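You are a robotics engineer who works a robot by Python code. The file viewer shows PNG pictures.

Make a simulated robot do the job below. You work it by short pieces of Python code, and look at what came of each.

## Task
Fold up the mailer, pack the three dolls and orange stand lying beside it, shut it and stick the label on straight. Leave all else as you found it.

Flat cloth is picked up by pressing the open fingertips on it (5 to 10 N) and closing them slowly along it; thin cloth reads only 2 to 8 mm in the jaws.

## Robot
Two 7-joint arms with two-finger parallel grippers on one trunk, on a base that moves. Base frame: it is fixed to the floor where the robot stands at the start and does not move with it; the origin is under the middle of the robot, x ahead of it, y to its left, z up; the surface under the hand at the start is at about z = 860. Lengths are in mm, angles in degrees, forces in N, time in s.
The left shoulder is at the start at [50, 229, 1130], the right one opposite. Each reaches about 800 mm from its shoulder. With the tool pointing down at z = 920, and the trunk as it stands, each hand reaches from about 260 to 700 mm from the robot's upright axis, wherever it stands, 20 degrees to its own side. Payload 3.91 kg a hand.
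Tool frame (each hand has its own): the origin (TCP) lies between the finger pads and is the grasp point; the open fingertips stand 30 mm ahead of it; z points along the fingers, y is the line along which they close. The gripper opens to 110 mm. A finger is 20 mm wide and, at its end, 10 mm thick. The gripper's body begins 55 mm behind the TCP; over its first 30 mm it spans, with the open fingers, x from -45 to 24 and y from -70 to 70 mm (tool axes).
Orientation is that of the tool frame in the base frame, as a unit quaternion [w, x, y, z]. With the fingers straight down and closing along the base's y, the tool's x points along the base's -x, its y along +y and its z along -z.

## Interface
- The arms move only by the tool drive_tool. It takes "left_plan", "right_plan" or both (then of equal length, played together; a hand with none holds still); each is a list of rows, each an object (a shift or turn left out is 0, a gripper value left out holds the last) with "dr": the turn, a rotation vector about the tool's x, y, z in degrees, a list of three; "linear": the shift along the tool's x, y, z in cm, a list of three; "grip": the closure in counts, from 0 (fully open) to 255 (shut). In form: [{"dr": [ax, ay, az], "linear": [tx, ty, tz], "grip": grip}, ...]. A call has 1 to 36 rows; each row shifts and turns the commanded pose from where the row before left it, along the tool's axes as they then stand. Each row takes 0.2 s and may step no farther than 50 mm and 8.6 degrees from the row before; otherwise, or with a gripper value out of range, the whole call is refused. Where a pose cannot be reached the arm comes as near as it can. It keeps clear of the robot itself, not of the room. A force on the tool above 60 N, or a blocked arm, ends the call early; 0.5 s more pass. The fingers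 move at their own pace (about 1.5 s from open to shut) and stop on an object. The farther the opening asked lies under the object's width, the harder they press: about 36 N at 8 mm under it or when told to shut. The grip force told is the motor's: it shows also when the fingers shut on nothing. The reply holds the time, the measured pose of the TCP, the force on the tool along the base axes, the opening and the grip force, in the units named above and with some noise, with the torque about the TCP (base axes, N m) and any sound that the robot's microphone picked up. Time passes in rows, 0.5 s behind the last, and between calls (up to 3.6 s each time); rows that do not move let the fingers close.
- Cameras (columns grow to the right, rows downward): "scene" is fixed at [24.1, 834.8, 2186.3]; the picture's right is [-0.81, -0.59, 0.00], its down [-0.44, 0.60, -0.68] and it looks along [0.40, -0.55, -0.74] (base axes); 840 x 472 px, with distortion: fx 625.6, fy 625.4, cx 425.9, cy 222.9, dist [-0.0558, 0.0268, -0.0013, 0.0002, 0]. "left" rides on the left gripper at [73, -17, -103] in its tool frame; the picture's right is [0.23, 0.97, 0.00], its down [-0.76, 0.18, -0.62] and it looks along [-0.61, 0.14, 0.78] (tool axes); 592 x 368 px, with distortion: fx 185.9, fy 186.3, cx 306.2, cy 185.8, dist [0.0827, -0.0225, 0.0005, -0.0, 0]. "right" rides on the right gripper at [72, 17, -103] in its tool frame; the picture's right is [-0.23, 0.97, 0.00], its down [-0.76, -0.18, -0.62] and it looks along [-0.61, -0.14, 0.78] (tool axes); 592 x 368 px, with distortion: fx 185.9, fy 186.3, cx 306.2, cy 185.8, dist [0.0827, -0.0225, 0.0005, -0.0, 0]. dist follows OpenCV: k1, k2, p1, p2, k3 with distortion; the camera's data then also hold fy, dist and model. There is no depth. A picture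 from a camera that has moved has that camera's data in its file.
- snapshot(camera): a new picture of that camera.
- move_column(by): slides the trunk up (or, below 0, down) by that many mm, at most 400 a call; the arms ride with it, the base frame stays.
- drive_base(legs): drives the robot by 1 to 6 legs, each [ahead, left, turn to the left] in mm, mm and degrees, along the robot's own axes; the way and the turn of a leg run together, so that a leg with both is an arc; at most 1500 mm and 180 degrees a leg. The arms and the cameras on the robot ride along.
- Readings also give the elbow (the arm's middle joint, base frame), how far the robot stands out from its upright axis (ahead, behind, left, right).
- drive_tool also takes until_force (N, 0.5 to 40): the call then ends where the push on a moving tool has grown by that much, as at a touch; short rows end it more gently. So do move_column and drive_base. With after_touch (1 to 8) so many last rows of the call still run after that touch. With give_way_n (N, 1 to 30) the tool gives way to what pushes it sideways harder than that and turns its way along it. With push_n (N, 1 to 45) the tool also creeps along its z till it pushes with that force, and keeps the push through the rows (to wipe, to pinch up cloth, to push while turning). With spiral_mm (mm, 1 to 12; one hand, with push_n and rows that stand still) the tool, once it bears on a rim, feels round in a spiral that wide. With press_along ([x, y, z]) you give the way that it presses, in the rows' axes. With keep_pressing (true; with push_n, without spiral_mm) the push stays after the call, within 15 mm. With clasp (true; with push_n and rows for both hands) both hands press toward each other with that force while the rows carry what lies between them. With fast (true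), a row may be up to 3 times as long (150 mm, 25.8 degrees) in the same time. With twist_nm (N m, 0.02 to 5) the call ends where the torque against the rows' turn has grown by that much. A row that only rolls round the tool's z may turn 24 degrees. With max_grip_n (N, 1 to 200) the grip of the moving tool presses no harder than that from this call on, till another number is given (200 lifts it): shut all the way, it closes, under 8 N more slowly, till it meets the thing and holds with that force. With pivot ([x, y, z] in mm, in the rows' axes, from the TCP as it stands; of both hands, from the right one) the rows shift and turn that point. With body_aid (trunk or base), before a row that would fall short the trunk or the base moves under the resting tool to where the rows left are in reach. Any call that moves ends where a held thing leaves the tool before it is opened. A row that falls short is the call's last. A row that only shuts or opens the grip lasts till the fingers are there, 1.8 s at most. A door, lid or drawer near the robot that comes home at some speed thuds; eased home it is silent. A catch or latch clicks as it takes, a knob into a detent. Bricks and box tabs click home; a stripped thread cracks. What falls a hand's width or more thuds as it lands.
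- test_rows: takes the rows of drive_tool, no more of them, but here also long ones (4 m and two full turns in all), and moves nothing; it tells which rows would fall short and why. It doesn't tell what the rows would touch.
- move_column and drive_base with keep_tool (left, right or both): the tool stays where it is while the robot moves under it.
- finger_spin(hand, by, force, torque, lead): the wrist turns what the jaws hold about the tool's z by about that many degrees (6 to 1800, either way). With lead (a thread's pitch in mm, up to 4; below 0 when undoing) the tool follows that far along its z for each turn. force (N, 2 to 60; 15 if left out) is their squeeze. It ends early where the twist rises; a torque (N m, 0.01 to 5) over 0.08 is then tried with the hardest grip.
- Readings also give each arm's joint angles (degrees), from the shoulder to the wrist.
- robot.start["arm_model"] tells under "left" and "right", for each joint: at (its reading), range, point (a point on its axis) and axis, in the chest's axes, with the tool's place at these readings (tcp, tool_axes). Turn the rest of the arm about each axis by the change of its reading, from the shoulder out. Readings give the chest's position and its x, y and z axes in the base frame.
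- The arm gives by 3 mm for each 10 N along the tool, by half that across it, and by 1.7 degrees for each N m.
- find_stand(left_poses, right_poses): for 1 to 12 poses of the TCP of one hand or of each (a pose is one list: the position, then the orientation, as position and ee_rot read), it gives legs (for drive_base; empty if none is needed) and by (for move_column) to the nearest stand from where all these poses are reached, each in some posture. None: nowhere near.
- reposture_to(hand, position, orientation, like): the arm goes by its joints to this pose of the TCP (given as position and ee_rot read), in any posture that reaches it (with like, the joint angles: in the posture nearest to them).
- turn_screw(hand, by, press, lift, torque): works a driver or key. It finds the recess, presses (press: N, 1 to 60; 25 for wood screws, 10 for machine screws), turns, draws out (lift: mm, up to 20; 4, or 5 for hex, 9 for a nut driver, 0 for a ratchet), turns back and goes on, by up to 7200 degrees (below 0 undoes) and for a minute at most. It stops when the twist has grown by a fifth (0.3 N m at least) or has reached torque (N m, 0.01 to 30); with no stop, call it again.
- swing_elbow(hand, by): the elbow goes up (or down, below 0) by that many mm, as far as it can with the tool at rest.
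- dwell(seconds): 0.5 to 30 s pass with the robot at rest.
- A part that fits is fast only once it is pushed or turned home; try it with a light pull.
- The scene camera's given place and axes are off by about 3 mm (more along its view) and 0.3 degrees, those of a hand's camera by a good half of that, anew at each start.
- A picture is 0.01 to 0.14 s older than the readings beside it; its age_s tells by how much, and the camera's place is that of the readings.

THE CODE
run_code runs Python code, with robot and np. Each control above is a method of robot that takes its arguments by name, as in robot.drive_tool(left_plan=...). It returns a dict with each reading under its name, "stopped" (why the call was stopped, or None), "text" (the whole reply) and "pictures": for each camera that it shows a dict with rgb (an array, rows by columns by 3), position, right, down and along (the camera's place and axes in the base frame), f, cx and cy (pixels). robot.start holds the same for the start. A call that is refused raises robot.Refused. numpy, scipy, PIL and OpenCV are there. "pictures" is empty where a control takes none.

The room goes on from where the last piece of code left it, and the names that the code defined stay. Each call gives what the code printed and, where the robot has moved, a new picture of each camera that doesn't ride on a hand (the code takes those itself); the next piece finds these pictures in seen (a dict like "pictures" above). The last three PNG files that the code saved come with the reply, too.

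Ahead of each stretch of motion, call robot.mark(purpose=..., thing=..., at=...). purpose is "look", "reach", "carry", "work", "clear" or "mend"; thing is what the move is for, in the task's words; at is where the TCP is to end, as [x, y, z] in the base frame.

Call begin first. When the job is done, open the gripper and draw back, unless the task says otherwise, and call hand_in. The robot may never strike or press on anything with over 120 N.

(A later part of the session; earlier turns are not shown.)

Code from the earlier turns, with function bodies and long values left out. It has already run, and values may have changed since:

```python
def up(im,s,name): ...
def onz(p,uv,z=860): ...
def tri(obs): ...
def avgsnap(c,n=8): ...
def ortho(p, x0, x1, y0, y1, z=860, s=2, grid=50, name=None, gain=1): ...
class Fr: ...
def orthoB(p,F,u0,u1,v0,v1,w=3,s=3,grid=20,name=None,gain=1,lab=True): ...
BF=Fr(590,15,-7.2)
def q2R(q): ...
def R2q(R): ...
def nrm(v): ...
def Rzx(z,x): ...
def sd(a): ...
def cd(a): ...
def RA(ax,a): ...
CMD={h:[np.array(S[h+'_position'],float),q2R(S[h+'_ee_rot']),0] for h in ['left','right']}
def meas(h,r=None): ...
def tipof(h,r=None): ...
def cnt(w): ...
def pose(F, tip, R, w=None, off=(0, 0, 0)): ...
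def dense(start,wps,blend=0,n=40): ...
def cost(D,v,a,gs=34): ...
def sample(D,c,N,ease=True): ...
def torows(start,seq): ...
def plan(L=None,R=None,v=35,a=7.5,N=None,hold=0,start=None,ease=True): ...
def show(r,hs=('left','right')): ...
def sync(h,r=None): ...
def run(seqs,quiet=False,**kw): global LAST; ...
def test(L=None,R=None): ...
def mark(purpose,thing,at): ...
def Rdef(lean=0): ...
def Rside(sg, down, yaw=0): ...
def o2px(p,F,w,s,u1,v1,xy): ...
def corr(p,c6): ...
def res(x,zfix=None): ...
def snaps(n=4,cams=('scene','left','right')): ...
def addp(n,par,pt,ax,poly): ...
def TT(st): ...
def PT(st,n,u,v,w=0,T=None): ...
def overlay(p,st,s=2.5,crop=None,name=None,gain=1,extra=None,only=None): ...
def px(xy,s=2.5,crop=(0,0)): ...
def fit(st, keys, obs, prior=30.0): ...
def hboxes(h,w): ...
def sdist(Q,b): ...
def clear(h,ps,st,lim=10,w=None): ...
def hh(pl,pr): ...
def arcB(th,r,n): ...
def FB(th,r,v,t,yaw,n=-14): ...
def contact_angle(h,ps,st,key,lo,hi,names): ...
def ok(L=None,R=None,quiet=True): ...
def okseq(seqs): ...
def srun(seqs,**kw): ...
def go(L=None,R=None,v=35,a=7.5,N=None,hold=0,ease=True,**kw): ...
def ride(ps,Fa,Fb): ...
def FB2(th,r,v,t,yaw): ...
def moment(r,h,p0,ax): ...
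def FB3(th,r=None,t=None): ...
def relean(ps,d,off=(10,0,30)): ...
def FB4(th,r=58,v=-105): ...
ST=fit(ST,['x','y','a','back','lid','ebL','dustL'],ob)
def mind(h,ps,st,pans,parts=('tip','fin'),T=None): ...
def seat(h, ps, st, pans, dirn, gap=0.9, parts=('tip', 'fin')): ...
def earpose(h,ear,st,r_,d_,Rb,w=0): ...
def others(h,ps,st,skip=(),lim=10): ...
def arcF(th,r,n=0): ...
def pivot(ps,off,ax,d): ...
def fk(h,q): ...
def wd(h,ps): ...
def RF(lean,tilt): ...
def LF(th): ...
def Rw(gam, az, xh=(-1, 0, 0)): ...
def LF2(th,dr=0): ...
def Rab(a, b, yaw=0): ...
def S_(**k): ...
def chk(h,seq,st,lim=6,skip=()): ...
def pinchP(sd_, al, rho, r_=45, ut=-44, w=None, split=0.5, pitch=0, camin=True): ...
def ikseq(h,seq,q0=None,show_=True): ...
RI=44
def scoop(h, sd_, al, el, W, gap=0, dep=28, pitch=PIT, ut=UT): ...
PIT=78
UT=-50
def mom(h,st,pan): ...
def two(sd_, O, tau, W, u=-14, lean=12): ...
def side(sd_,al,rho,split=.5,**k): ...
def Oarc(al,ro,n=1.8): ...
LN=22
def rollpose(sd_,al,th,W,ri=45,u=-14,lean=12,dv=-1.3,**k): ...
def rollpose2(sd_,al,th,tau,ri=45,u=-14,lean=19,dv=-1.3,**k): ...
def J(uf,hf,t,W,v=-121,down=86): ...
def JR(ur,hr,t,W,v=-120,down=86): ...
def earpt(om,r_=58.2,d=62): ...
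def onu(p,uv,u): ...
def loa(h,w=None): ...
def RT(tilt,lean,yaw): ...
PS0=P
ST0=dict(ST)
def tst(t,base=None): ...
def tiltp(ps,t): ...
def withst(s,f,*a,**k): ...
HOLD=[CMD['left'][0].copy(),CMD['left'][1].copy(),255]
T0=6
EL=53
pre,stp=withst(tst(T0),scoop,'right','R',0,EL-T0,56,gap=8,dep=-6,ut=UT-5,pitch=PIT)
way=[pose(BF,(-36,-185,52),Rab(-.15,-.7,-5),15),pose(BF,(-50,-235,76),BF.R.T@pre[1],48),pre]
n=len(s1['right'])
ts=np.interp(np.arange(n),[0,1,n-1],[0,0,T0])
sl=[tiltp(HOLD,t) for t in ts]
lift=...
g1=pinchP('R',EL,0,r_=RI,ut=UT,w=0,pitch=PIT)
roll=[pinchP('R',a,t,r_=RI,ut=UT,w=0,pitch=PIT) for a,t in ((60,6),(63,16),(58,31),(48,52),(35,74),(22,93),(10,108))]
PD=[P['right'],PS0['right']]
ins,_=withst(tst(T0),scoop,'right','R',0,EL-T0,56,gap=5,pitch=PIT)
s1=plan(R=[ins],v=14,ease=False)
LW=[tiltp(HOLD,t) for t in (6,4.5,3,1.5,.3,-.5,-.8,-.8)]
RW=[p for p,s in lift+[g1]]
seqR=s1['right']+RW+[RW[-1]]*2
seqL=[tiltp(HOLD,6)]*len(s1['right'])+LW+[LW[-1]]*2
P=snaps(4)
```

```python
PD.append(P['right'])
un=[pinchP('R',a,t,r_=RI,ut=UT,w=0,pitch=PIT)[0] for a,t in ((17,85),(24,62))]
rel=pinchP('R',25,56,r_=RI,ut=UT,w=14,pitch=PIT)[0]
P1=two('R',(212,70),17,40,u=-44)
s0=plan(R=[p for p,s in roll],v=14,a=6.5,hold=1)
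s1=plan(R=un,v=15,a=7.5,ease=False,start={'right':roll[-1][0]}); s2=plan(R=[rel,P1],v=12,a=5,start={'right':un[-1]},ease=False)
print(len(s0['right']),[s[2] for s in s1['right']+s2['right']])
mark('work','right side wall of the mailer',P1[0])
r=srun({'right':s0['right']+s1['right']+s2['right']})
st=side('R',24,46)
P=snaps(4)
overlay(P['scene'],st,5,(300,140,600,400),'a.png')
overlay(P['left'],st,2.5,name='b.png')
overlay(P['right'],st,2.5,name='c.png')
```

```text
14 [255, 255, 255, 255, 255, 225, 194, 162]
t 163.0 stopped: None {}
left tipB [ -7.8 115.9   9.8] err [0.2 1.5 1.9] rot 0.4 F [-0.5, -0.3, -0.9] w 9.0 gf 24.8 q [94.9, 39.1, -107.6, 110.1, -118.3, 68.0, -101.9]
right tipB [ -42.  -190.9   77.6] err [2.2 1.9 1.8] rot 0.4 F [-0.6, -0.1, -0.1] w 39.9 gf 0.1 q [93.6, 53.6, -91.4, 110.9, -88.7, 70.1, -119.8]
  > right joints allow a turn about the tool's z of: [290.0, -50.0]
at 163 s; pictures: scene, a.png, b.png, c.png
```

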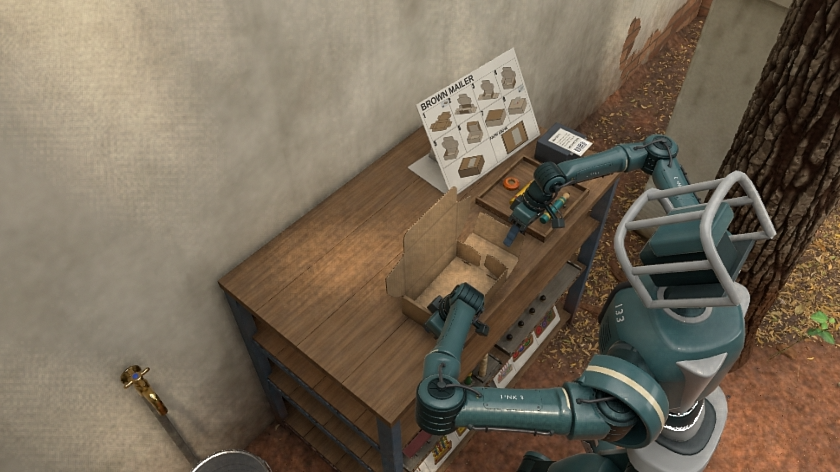

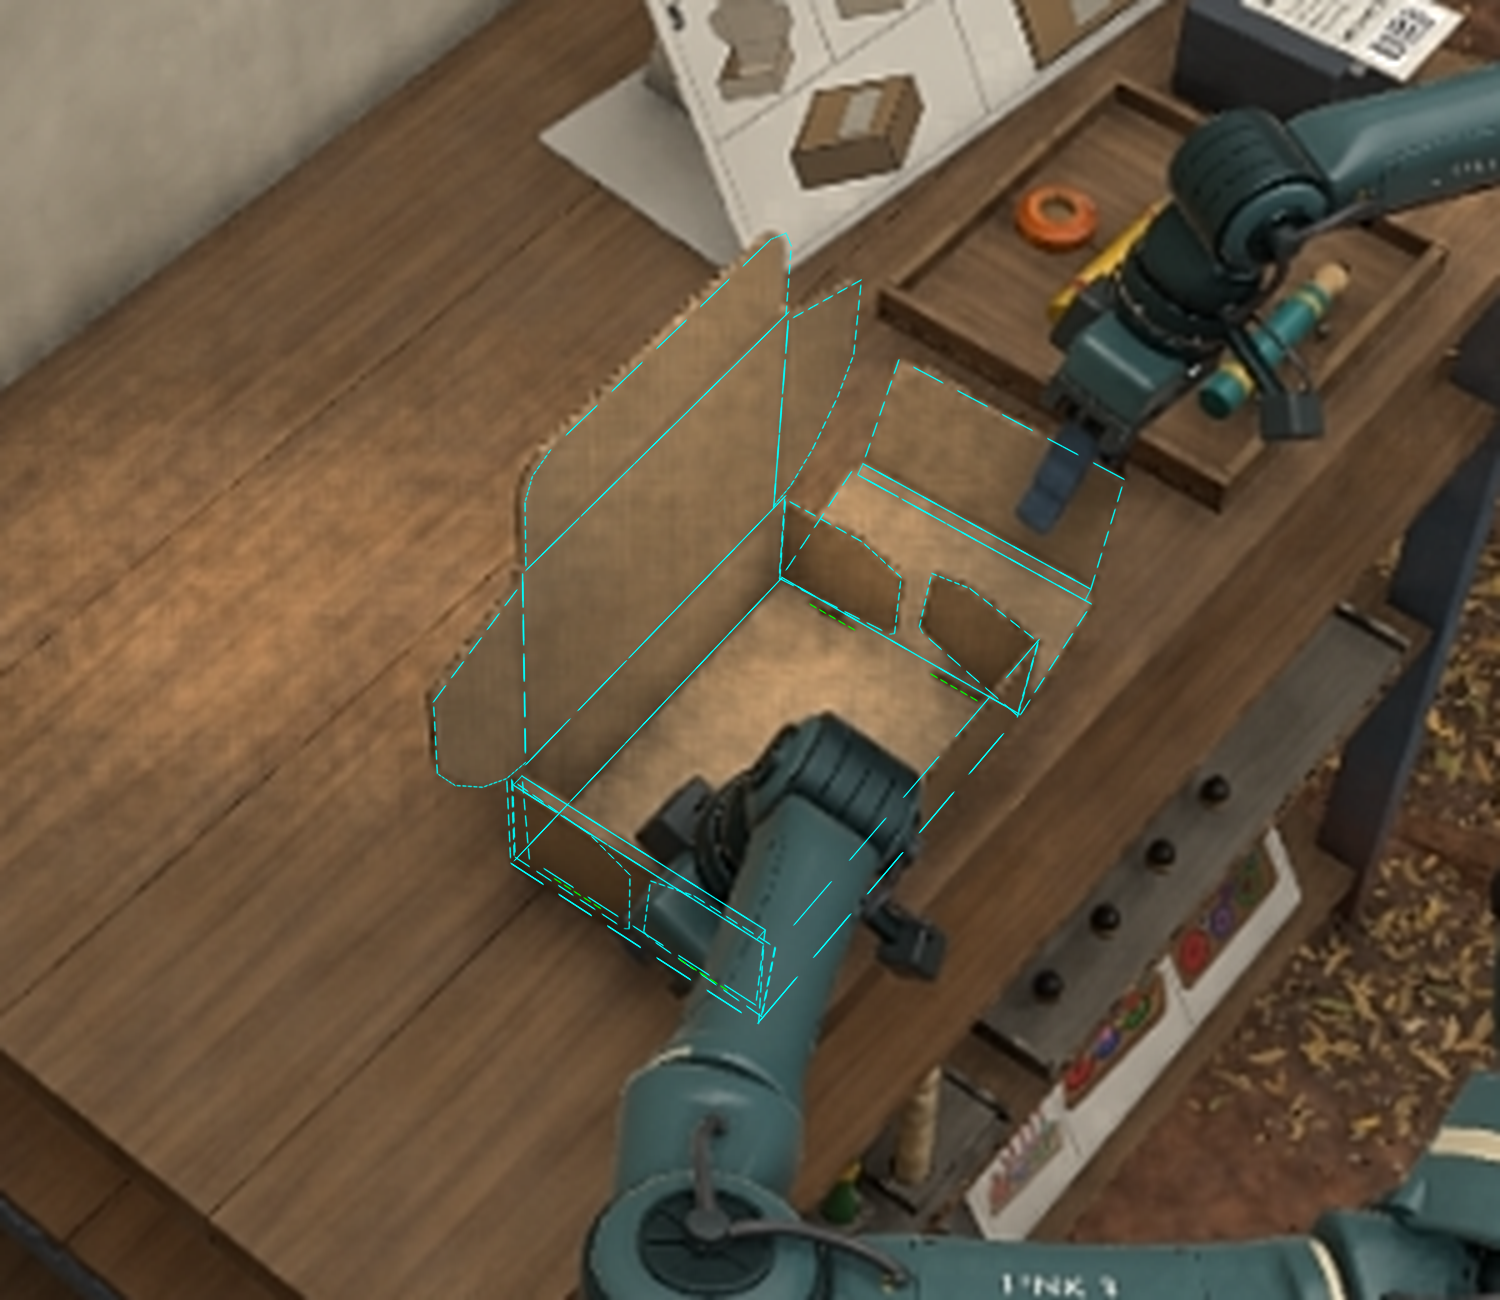

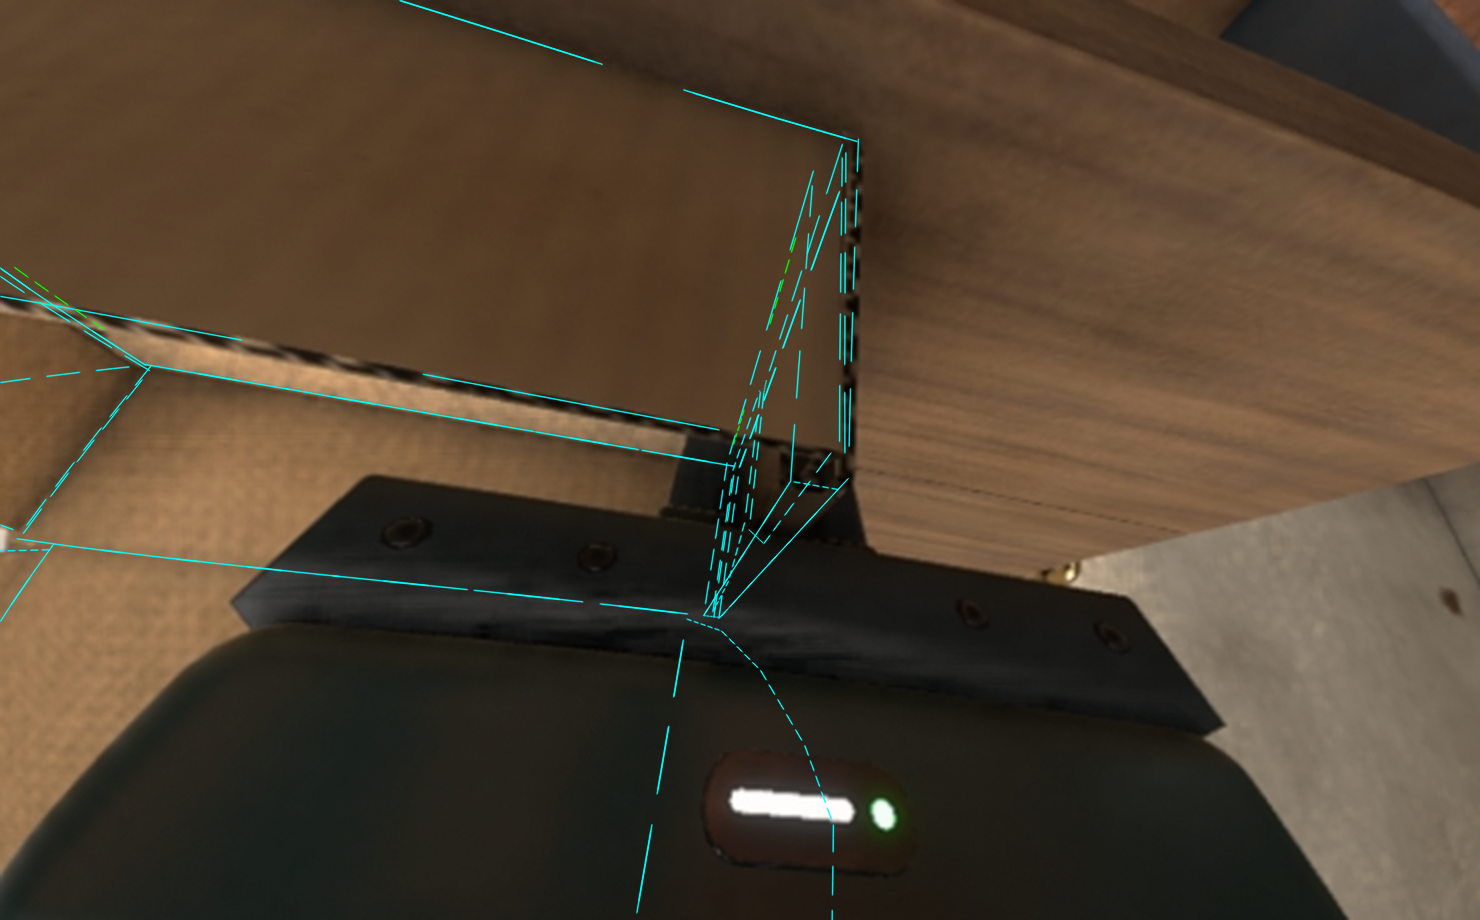

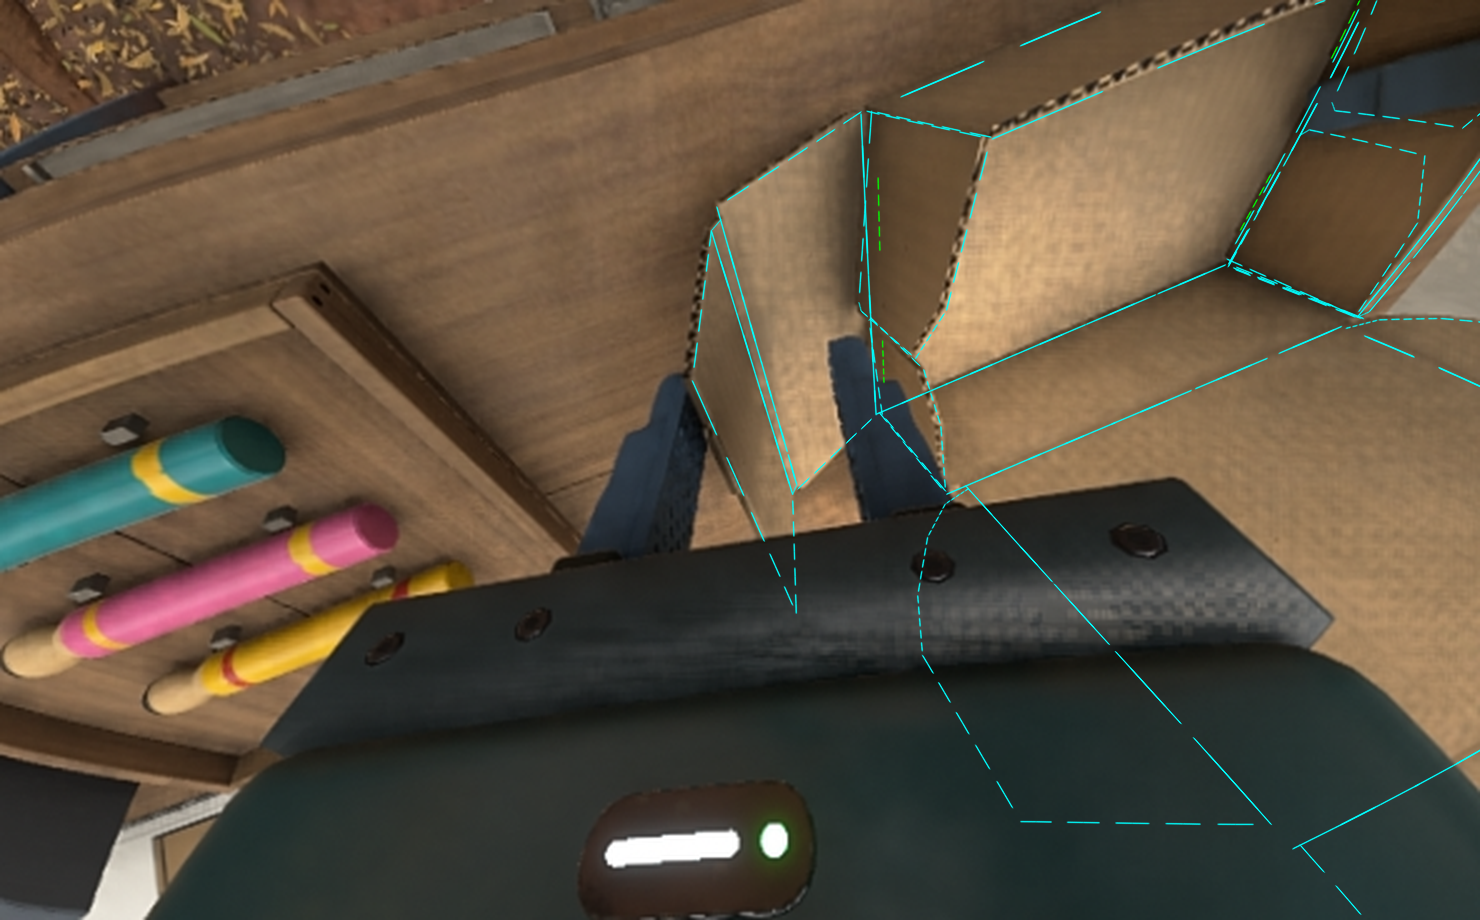

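```python
PD.append(P['right'])
ST.update(outR=24,rimR=23,inR=23,y=28.5); BF.set(ST['x'],ST['y'],ST['a'],862); rho0=46
way=[two('R',(208,45),36,66,u=-36,lean=16),two('R',(194,26),54,92,u=-26,lean=20),two('R',(180,20.5),60,100,u=-20,lean=LN)]
s1=plan(R=way,v=25,a=7.5,ease=False)
print(len(s1['right']),chk('right',s1['right'],ST,8))
rs=[(two('R',Oarc(a,ro),t,W,u=u_,lean=LN),side('R',a,rho0)) for a,ro,t,W,u_ in ((30,63,60,100,-18),(45,62,60,100,-16),(60,62,61,102,-14),(75,62,62,98,-14),(84,62.5,63,84,-14))]
A0=[two('R',np.array(Oarc(88.5,63))+[-.3,0],64,W,u=-14,lean=LN) for W in (72,61)]
LH=[*meas('left'),255]
for ps,st in rs+[(p,side('R',88.5,rho0)) for p in A0]: print(st['outR'],wd('right',ps),clear('right',ps,st,14)[:4],hh(LH,ps)[0])
RL=[]
for th,ri,ln in ((137,44,21),(148,45,20),(159,45,20),(170,45,19),(181,45,19)):
    ps,st,inf=rollpose('R',89,th,60,ri,lean=ln,dv=-.3); RL.append((ps,st)); print(th,inf,hh(LH,ps)[0])
for th,tau in ((193,24),(205,17),(216,11),(226,7),(236,4),(245,2),(253,1),(261,1),(268,1)):
    ps,st,inf=rollpose2('R',89,th,tau,dv=-.3); RL.append((ps,st)); print(th,inf,BF.B(ps[0]+30*ps[1][:,2]).round(1),hh(LH,ps)[0],others('right',ps,st,('inR','outR','rimR','efR'),15))
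al=way+[p for p,s in rs]+A0+[p for p,s in RL]
print(ok(R=al)); _=ikseq('right',al)
```

```text
6 [(5, (2.6, 'body', 'inR', (-70, -265)))]
30 382 [(0.9, 'tip-', 'outR', (-29, -185)), (1.0, 'tip-', 'rimR', (-13, -189)), (3.9, 'tip-', 'inR', (-15, -196)), (5.7, 'fin-', 'inR', (-37, -196))] (161.0, 'body', 'tip+')
45 380 [(0.4, 'tip-', 'outR', (-25, -177)), (3.4, 'tip-', 'rimR', (-9, -189)), (7.9, 'tip-', 'inR', (-11, -196)), (9.1, 'fin-', 'rimR', (-35, -196))] (151.3, 'body', 'tip+')
60 379 [(0.3, 'tip-', 'outR', (-21, -177)), (5.7, 'tip-', 'rimR', (-7, -189)), (11.5, 'tip-', 'inR', (-9, -196)), (12.7, 'fin-', 'rimR', (-33, -192))] (140.6, 'body', 'tip+')
75 377 [(0.1, 'tip-', 'outR', (-21, -177)), (6.8, 'tip-', 'efR', (-130, -176)), (7.6, 'tip-', 'rimR', (-23, -189))] (129.9, 'body', 'tip+')
84 378 [(-0.9, 'tip-', 'efR', (-133, -181)), (0.1, 'tip-', 'outR', (-21, -177)), (7.3, 'tip+', 'inR', (-22, -265)), (8.2, 'tip-', 'rimR', (-25, -189))] (127.7, 'body', 'tip+')
88.5 380 [(-4.4, 'tip-', 'efR', (-133, -181)), (-0.2, 'tip-', 'outR', (-21, -177)), (7.9, 'tip-', 'rimR', (-7, -189)), (11.7, 'tip+', 'inR', (-21, -253))] (128.7, 'body', 'tip+')
88.5 381 [(-4.5, 'tip-', 'efR', (-133, -181)), (-0.2, 'tip-', 'outR', (-21, -177)), (7.8, 'tip-', 'rimR', (-7, -189)), (8.1, 'tip+', 'inR', (-21, -241))] (133.0, 'body', 'tip+')
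137 (np.float64(0.0), 60, 54) (122.5, 'body', 'tip+')
148 (np.float64(0.0), 60, 45) (114.8, 'body', 'tip+')
159 (np.float64(0.0), 57, 39) (109.5, 'body', 'tip+')
170 (np.float64(0.0), 53, 34) (106.1, 'body', 'tip+')
181 (np.float64(0.0), 46, 31) (105.3, 'body', 'tip+')
193 (np.float64(55.7), 44) [-14.  -95.1  57.6] (106.9, 'body', 'body') [(9.3, 'tip-', 'ebR', (125, -188))]
205 (np.float64(50.8), 43) [-14.  -96.3  51.9] (95.5, 'body', 'body') [(9.3, 'tip-', 'ebR', (123, -188))]
216 (np.float64(45.6), 41) [-14.  -98.1  46.8] (87.9, 'body', 'body') [(9.3, 'tip-', 'ebR', (121, -188))]
226 (np.float64(40.4), 38) [ -14.  -100.4   42. ] (84.4, 'body', 'body') [(9.4, 'tip-', 'ebR', (119, -188))]
236 (np.float64(34.4), 35) [ -14.  -103.3   37.5] (83.3, 'body', 'body') [(9.4, 'tip-', 'ebR', (115, -188))]
245 (np.float64(28.4), 32) [ -14.  -106.2   34. ] (83.6, 'body', 'body') [(9.4, 'tip-', 'ebR', (113, -188))]
253 (np.float64(22.7), 29) [ -14.  -109.    31.3] (85.0, 'body', 'body') [(9.4, 'tip-', 'ebR', (111, -188))]
261 (np.float64(16.6), 27) [ -14.  -112.    29.3] (88.0, 'body', 'body') [(9.5, 'tip-', 'ebR', (107, -188))]
268 (np.float64(11.2), 26) [ -14.  -114.7   28.2] (90.7, 'body', 'body') [(9.4, 'tip-', 'ebR', (107, -188))]
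True
[  89.   62.  -95.  112.  -82.   47. -128.] 0.0 [ 214. -493. 1125.]
[  83.   65.  -98.  110.  -63.   27. -146.] 0.0 [ 197. -503. 1110.]
[  81.   64.  -98.  110.  -53.   21. -155.] 0.0 [ 200. -500. 1104.]
[  82.   63.  -98.  110.  -56.   21. -150.] 0.0 [ 204. -498. 1107.]
[  84.   62.  -97.  111.  -60.   22. -144.] 0.0 [ 210. -495. 1110.]
[  85.   61.  -97.  111.  -62.   21. -140.] 0.0 [ 217. -491. 1112.]
[  85.   59.  -96.  111.  -64.   20. -137.] 0.0 [ 224. -486. 1112.]
[  84.   59.  -97.  111.  -63.   18. -138.] 0.0 [ 227. -484. 1110.]
[  83.   58.  -97.  111.  -60.   17. -141.] 0.0 [ 228. -483. 1107.]
[  83.   58.  -97.  110.  -59.   17. -143.] 0.0 [ 227. -484. 1105.]
[  86.   55.  -96.  111.  -81.   26. -122.] 0.0 [ 241. -474. 1113.]
[  88.   52.  -95.  111.  -90.   36. -114.] 0.0 [ 256. -462. 1121.]
[  89.   49.  -94.  110.  -95.   43. -109.] 0.0 [ 268. -451. 1125.]
[  90.   46.  -94.  109.  -97.   48. -108.] 0.0 [ 279. -440. 1127.]
[  89.   45.  -94.  109.  -99.   50. -107.] 0.0 [ 284. -434. 1126.]
[  90.   41.  -94.  108. -102.   58. -104.] 0.0 [ 297. -417. 1129.]
[  91.   37.  -94.  106. -104.   65. -103.] 0.0 [ 309. -400. 1131.]
[  91.   34.  -94.  105. -106.   71. -103.] 0.0 [ 319. -385. 1132.]
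[  91.   32.  -94.  104. -107.   75. -102.] 0.0 [ 324. -375. 1131.]
[  90.   30.  -95.  103. -108.   77. -102.] 0.0 [ 328. -368. 1130.]
[  90.   29.  -95.  103. -109.   79. -102.] 0.0 [ 330. -364. 1129.]
[  90.   29.  -95.  103. -110.   79. -103.] 0.0 [ 330. -364. 1128.]
[  90.   30.  -95.  103. -110.   79. -103.] 0.0 [ 329. -366. 1127.]
[  90.   30.  -95.  103. -110.   79. -103.] 0.0 [ 328. -368. 1126.]
at 163 s; pictures: scene
```

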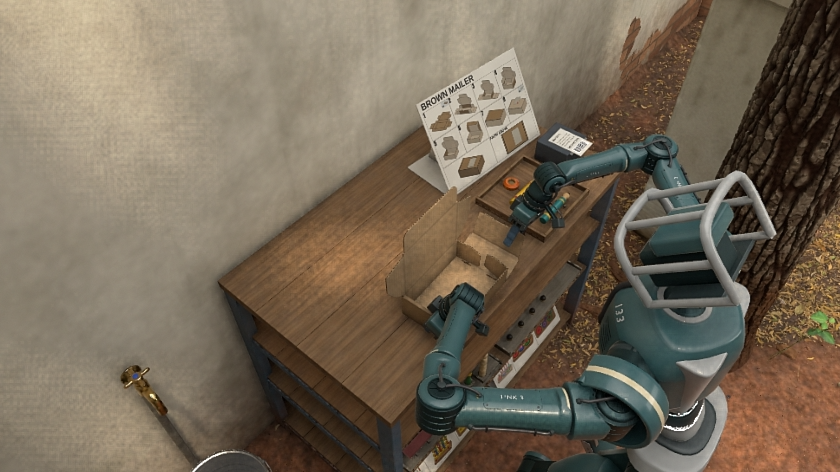

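```python
s2=plan(R=[p for p,s in rs]+A0,v=12,start={'right':way[-1]},ease=False)
s3=plan(R=[RL[0][0]],N=2,start={'right':A0[-1]},ease=False)['right']+plan(R=[p for p,s in RL[1:5]],N=5,start={'right':RL[0][0]},ease=False)['right']
seq=s1['right']+s2['right']+[s2['right'][-1]]+s3
print([(round(float(np.linalg.norm(r_['dr'])),1),round(float(np.linalg.norm(r_['linear'])*10)),r_['grip']) for r_ in torows(CMD['right'],seq)])
mark('work','right side wall of the mailer',RL[-1][0][0])
r=srun({'right':seq})
st=side('R',89,92,efR=89,ebR=89)
P=snaps(4)
overlay(P['scene'],st,5,(300,140,600,400),'a.png')
overlay(P['right'],st,4,(120,0,490,240),'b.png')
up(P['right']['rgb'][0:240,120:490],4,'c.png')
```

```text
[(7.4, 7, 139), (7.4, 7, 116), (7.4, 6, 93), (7.4, 6, 69), (7.4, 6, 45), (7.4, 13, 23), (0.0, 11, 23), (0.0, 11, 23), (0.3, 11, 22), (0.7, 11, 19), (0.8, 11, 26), (0.9, 7, 50), (1.1, 6, 82), (0.2, 6, 114), (0.0, 0, 114), (5.0, 4, 115), (5.0, 4, 116), (4.6, 3, 116), (4.5, 3, 116), (4.6, 4, 116), (4.5, 5, 116), (4.5, 10, 116)]
t 167.9 stopped: None {}
left tipB [ -8.  115.3   8.1] err [0.1 1.2 0.2] rot 0.2 F [-0.5, 3.1, 0.7] w 9.0 gf 24.6 q [94.9, 39.1, -107.6, 110.0, -118.3, 68.1, -101.9]
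right tipB [-15.4 -95.2  69.2] err [-1.4 -0.1  6.1] rot 0.3 F [0.2, -4.5, 2.2] w 60.7 gf 1.7 q [92.3, 44.8, -96.9, 109.2, -97.0, 48.8, -106.6]
  > right joints allow a turn about the tool's z of: [280.0, -60.0]
at 168 s; pictures: scene, a.png, b.png, c.png
```

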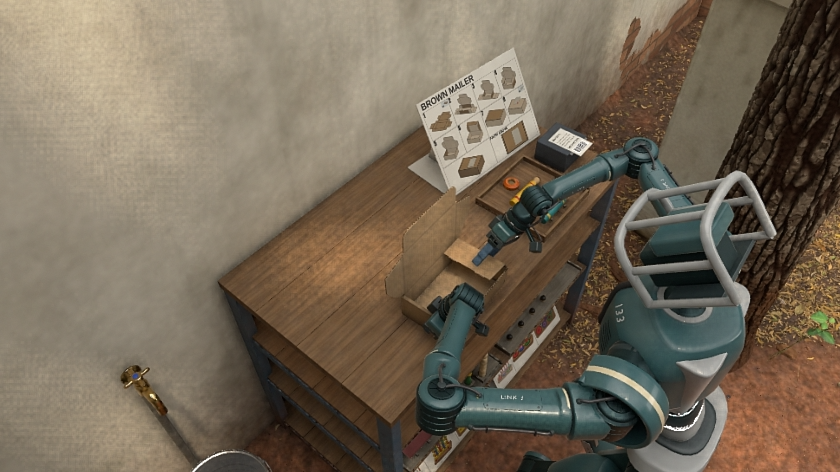

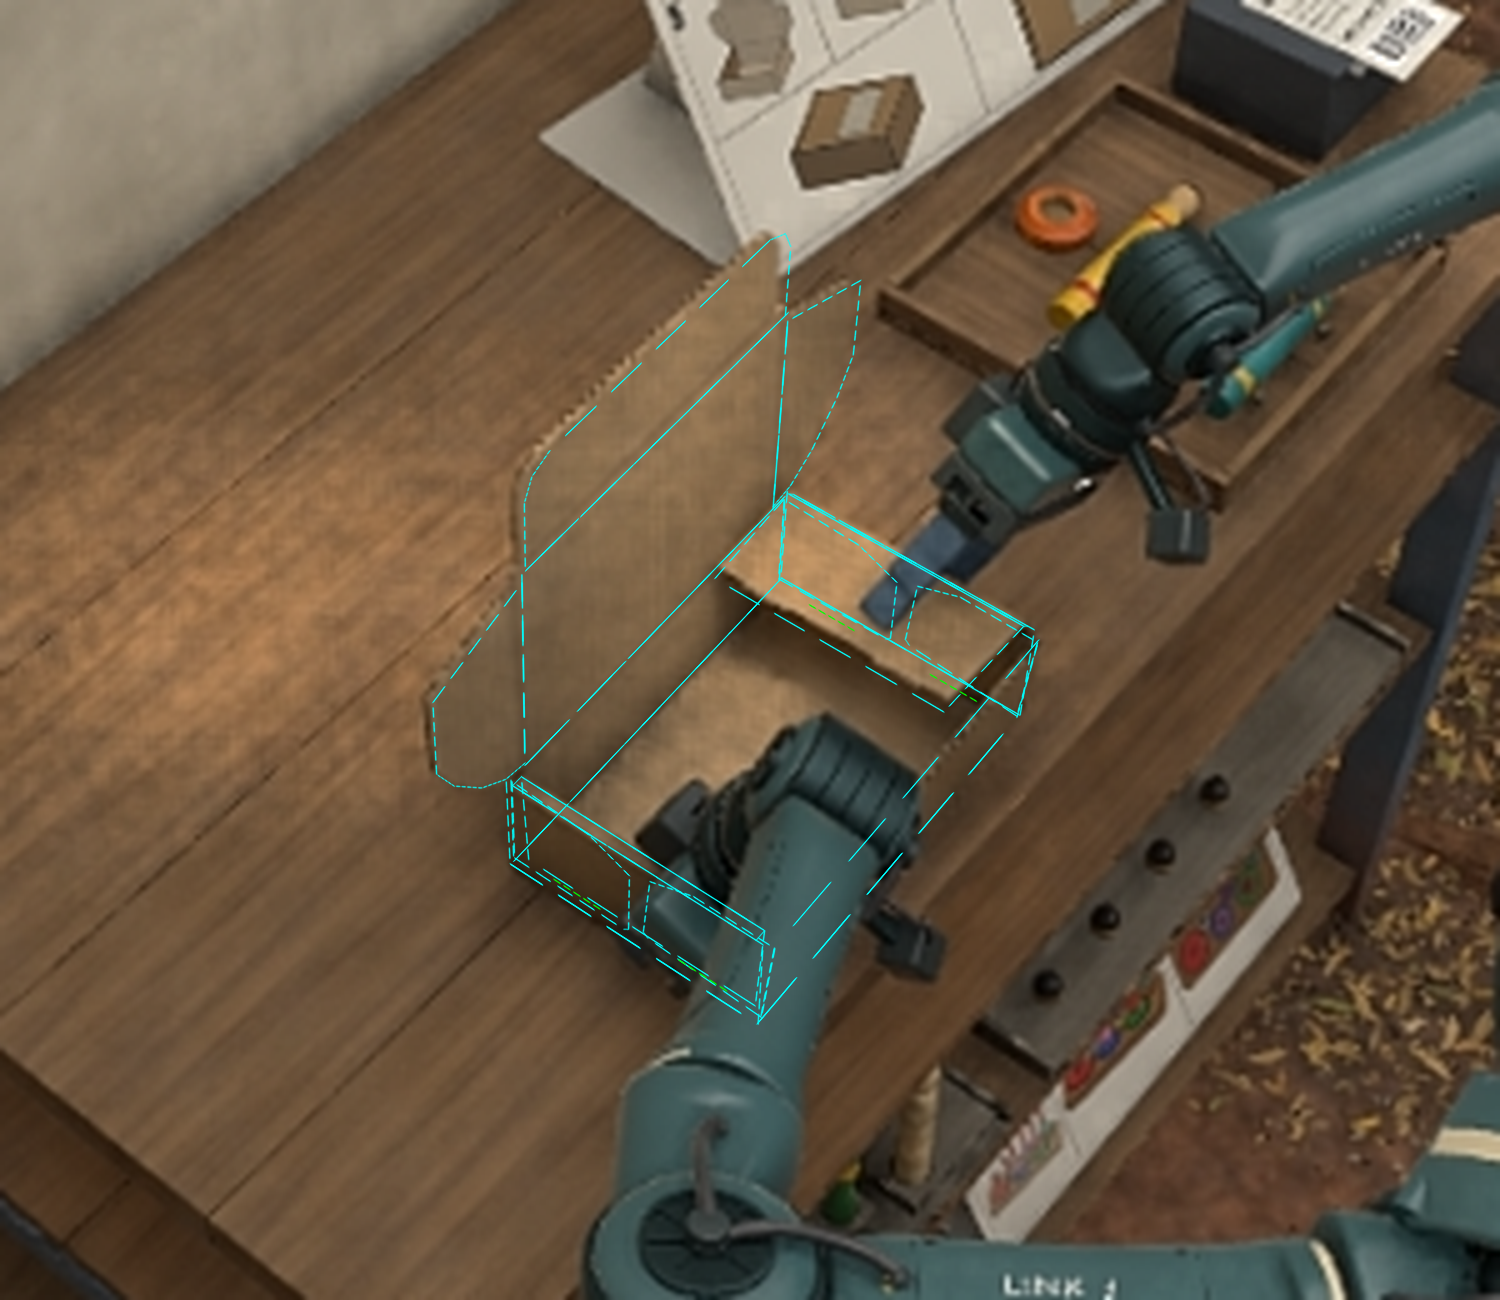

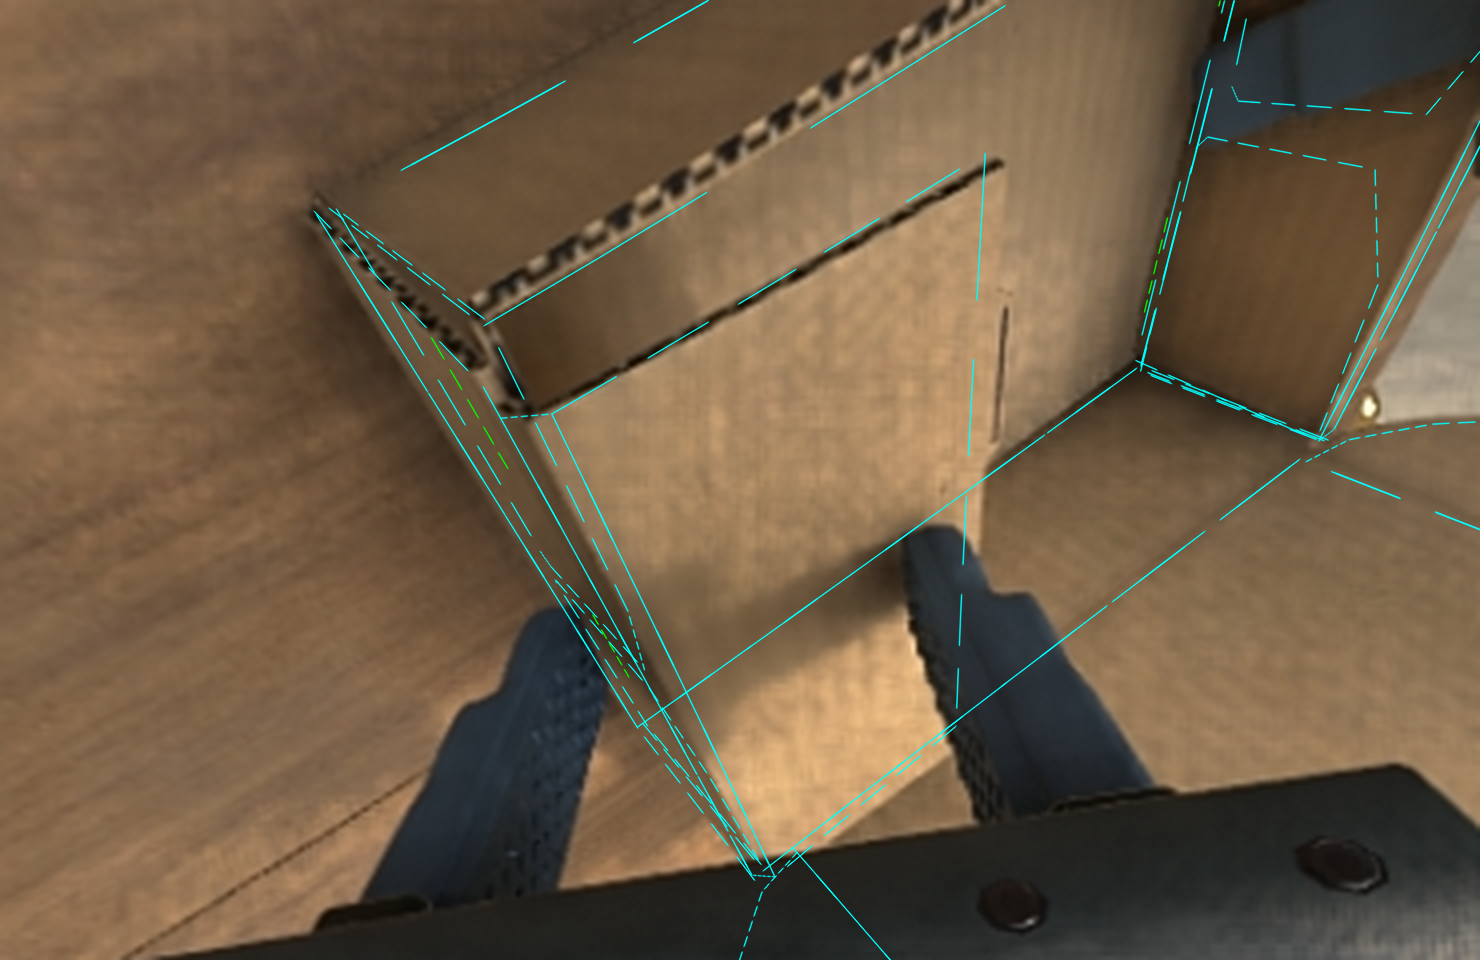

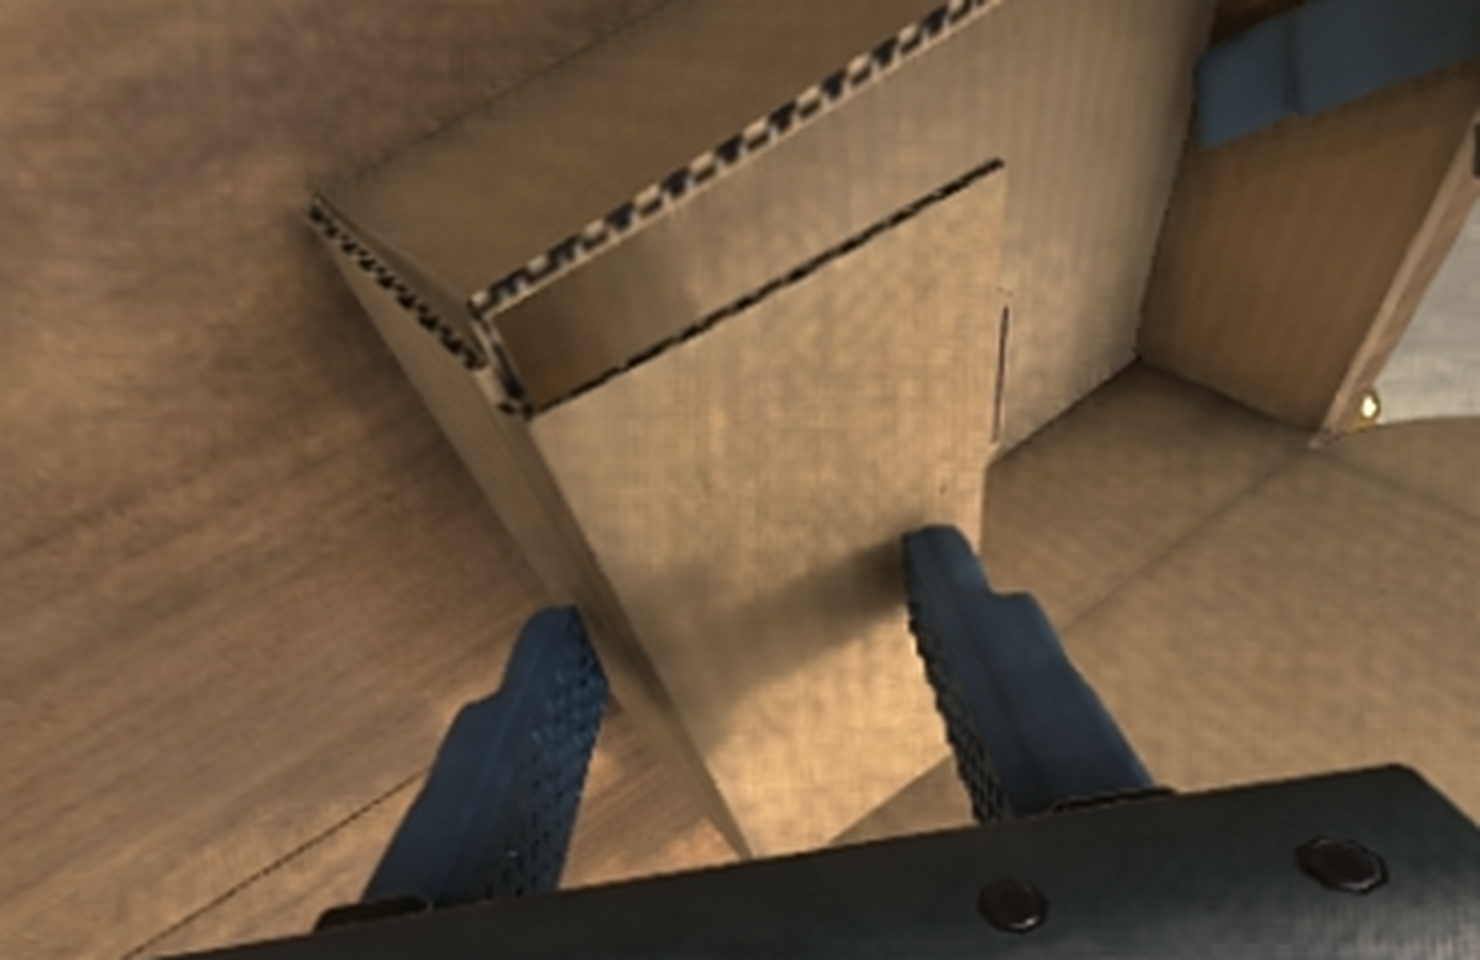

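```python
ST.update(efR=89,ebR=89,front=85.3)
seq=[]
for th,tau,ln in ((193,24,19),(205,17,19),(216,11,19),(226,7,20),(236,4,21),(245,2,22),(253,0,23),(260,-2,24.5)):
    ps,st,inf=rollpose2('R',89,th,tau,dv=-.5,lean=ln,u=-14+(ln-19)*.9); ps[0]=ps[0]-[0,0,2]; seq.append(ps); print(inf,BF.B(ps[0]+30*ps[1][:,2]).round(1))
def FIN(w,W=12.5,tau=-5,vt=117.7,u=-3,lean=30): return two('R',(vt+(72-max(w,10))*np.tan(np.radians(-tau)),w),tau,W,u=u,lean=lean)
seq+=[FIN(22,14.5,-3.5,118.3,-6,27),FIN(17,12.5,-5,118,-4,29)]
for p in seq[-3:]+[FIN(10)]: print(BF.B(p[0]+30*p[1][:,2]).round(1),clear('right',p,side('R',90,180,1/3),6)[:6],hh(LH,p)[0])
print([(round(float(np.linalg.norm(r_['dr'])),1),round(float(np.linalg.norm(r_['linear'])*10)),r_['grip']) for r_ in torows(CMD['right'],seq)])
mark('work','right side wall of the mailer',seq[-1][0])
r=srun({'right':seq},until_force=16)
st=side('R',90,179,1/3)
loa('right')
P=snaps(4)
overlay(P['scene'],st,5,(300,140,600,400),'a.png')
overlay(P['right'],st,4,(120,0,490,240),'b.png')
up(np.clip((P['right']['rgb'][110:240,240:370]/255.)**.7*300,0,255).astype(np.uint8),9,'c.png')
```

```text
(np.float64(55.7), 44) [-14.  -94.9  55.6]
(np.float64(50.8), 43) [-14.  -96.1  49.9]
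(np.float64(45.6), 41) [-14.  -97.9  44.8]
(np.float64(40.4), 38) [ -13.1 -100.2   40. ]
(np.float64(34.4), 35) [ -12.2 -103.1   35.5]
(np.float64(28.4), 32) [ -11.3 -106.    32. ]
(np.float64(22.7), 30) [ -10.4 -108.8   29.5]
(np.float64(17.4), 28) [  -9.1 -111.4   27.9]
[  -9.1 -111.4   27.9] [(-0.7, 'fin-', 'outR', (-25, -189)), (-0.3, 'fin-', 'rimR', (-23, -189)), (-0.1, 'tip-', 'outR', (-13, -169)), (1.4, 'fin-', 'efR', (-132, -183)), (1.8, 'tip-', 'efR', (-122, -184)), (5.3, 'tip-', 'ebR', (107, -188))] (81.9, 'body', 'body')
[  -6.  -114.1   21.6] [(-0.9, 'fin-', 'outR', (-25, -189)), (-0.5, 'fin-', 'rimR', (-23, -189)), (0.8, 'tip-', 'outR', (-13, -161)), (1.4, 'fin-', 'efR', (-142, -163)), (2.5, 'tip-', 'efR', (-115, -188)), (4.2, 'tip-', 'ebR', (101, -188))] (81.0, 'body', 'body')
[  -4.  -116.6   16.5] [(-1.3, 'fin-', 'outR', (-25, -189)), (-0.9, 'fin-', 'rimR', (-31, -189)), (1.1, 'fin-', 'efR', (-142, -163)), (1.1, 'tip+', 'inR', (-13, -257)), (1.5, 'tip-', 'outR', (-9, -157)), (2.0, 'body', 'rimR', (-65, -196))] (80.1, 'body', 'body')
[  -3.  -116.9    9.5] [(-4.0, 'body', 'rimR', (-63, -196)), (-3.4, 'body', 'inR', (-63, -196)), (-1.6, 'fin-', 'outR', (-31, -189)), (-1.2, 'fin-', 'rimR', (-31, -189)), (-0.9, 'body', 'outR', (-65, -189)), (0.7, 'body', 'efR', (-144, -131))] (80.5, 'body', 'body')
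[(7.5, 7, 126), (7.0, 5, 137), (6.0, 4, 149), (4.1, 5, 161), (3.2, 5, 175), (2.2, 4, 189), (2.2, 3, 202), (2.5, 3, 215), (2.9, 8, 221), (2.5, 6, 226)]
t 170.7 stopped: stopped in row 10 (right hand): the force on the tool changed by as much as was asked; the commanded pose now lies on the row's line, as far along as the tool got {}
left tipB [ -6.3 117.5   9.4] err [1.8 3.7 1.5] rot 0.7 F [1.1, 3.2, 1.8] w 9.0 gf 24.0 q [94.8, 39.7, -107.6, 110.0, -118.3, 67.5, -102.2]
right tipB [  -8.  -112.1   29.3] err [-2.8  3.3 13.5] rot 3.6 F [-0.7, -3.6, -0.1] w 14.1 gf 8.3 q [100.1, 26.4, -109.4, 106.4, -113.1, 72.3, -93.6]
  > right joints allow a turn about the tool's z of: [300.0, -80.0]
  > stopped in row 10 (right hand): the force on the tool changed by as much as was asked; the commanded pose now lies on the row's line, as far along as the tool got
right F [-0.6 -3.6 -0.1] M [ 0.28 -0.01  0.12] through [ -53.7 -107.5  132. ]
at 171 s; pictures: scene, a.png, b.png, c.png
```

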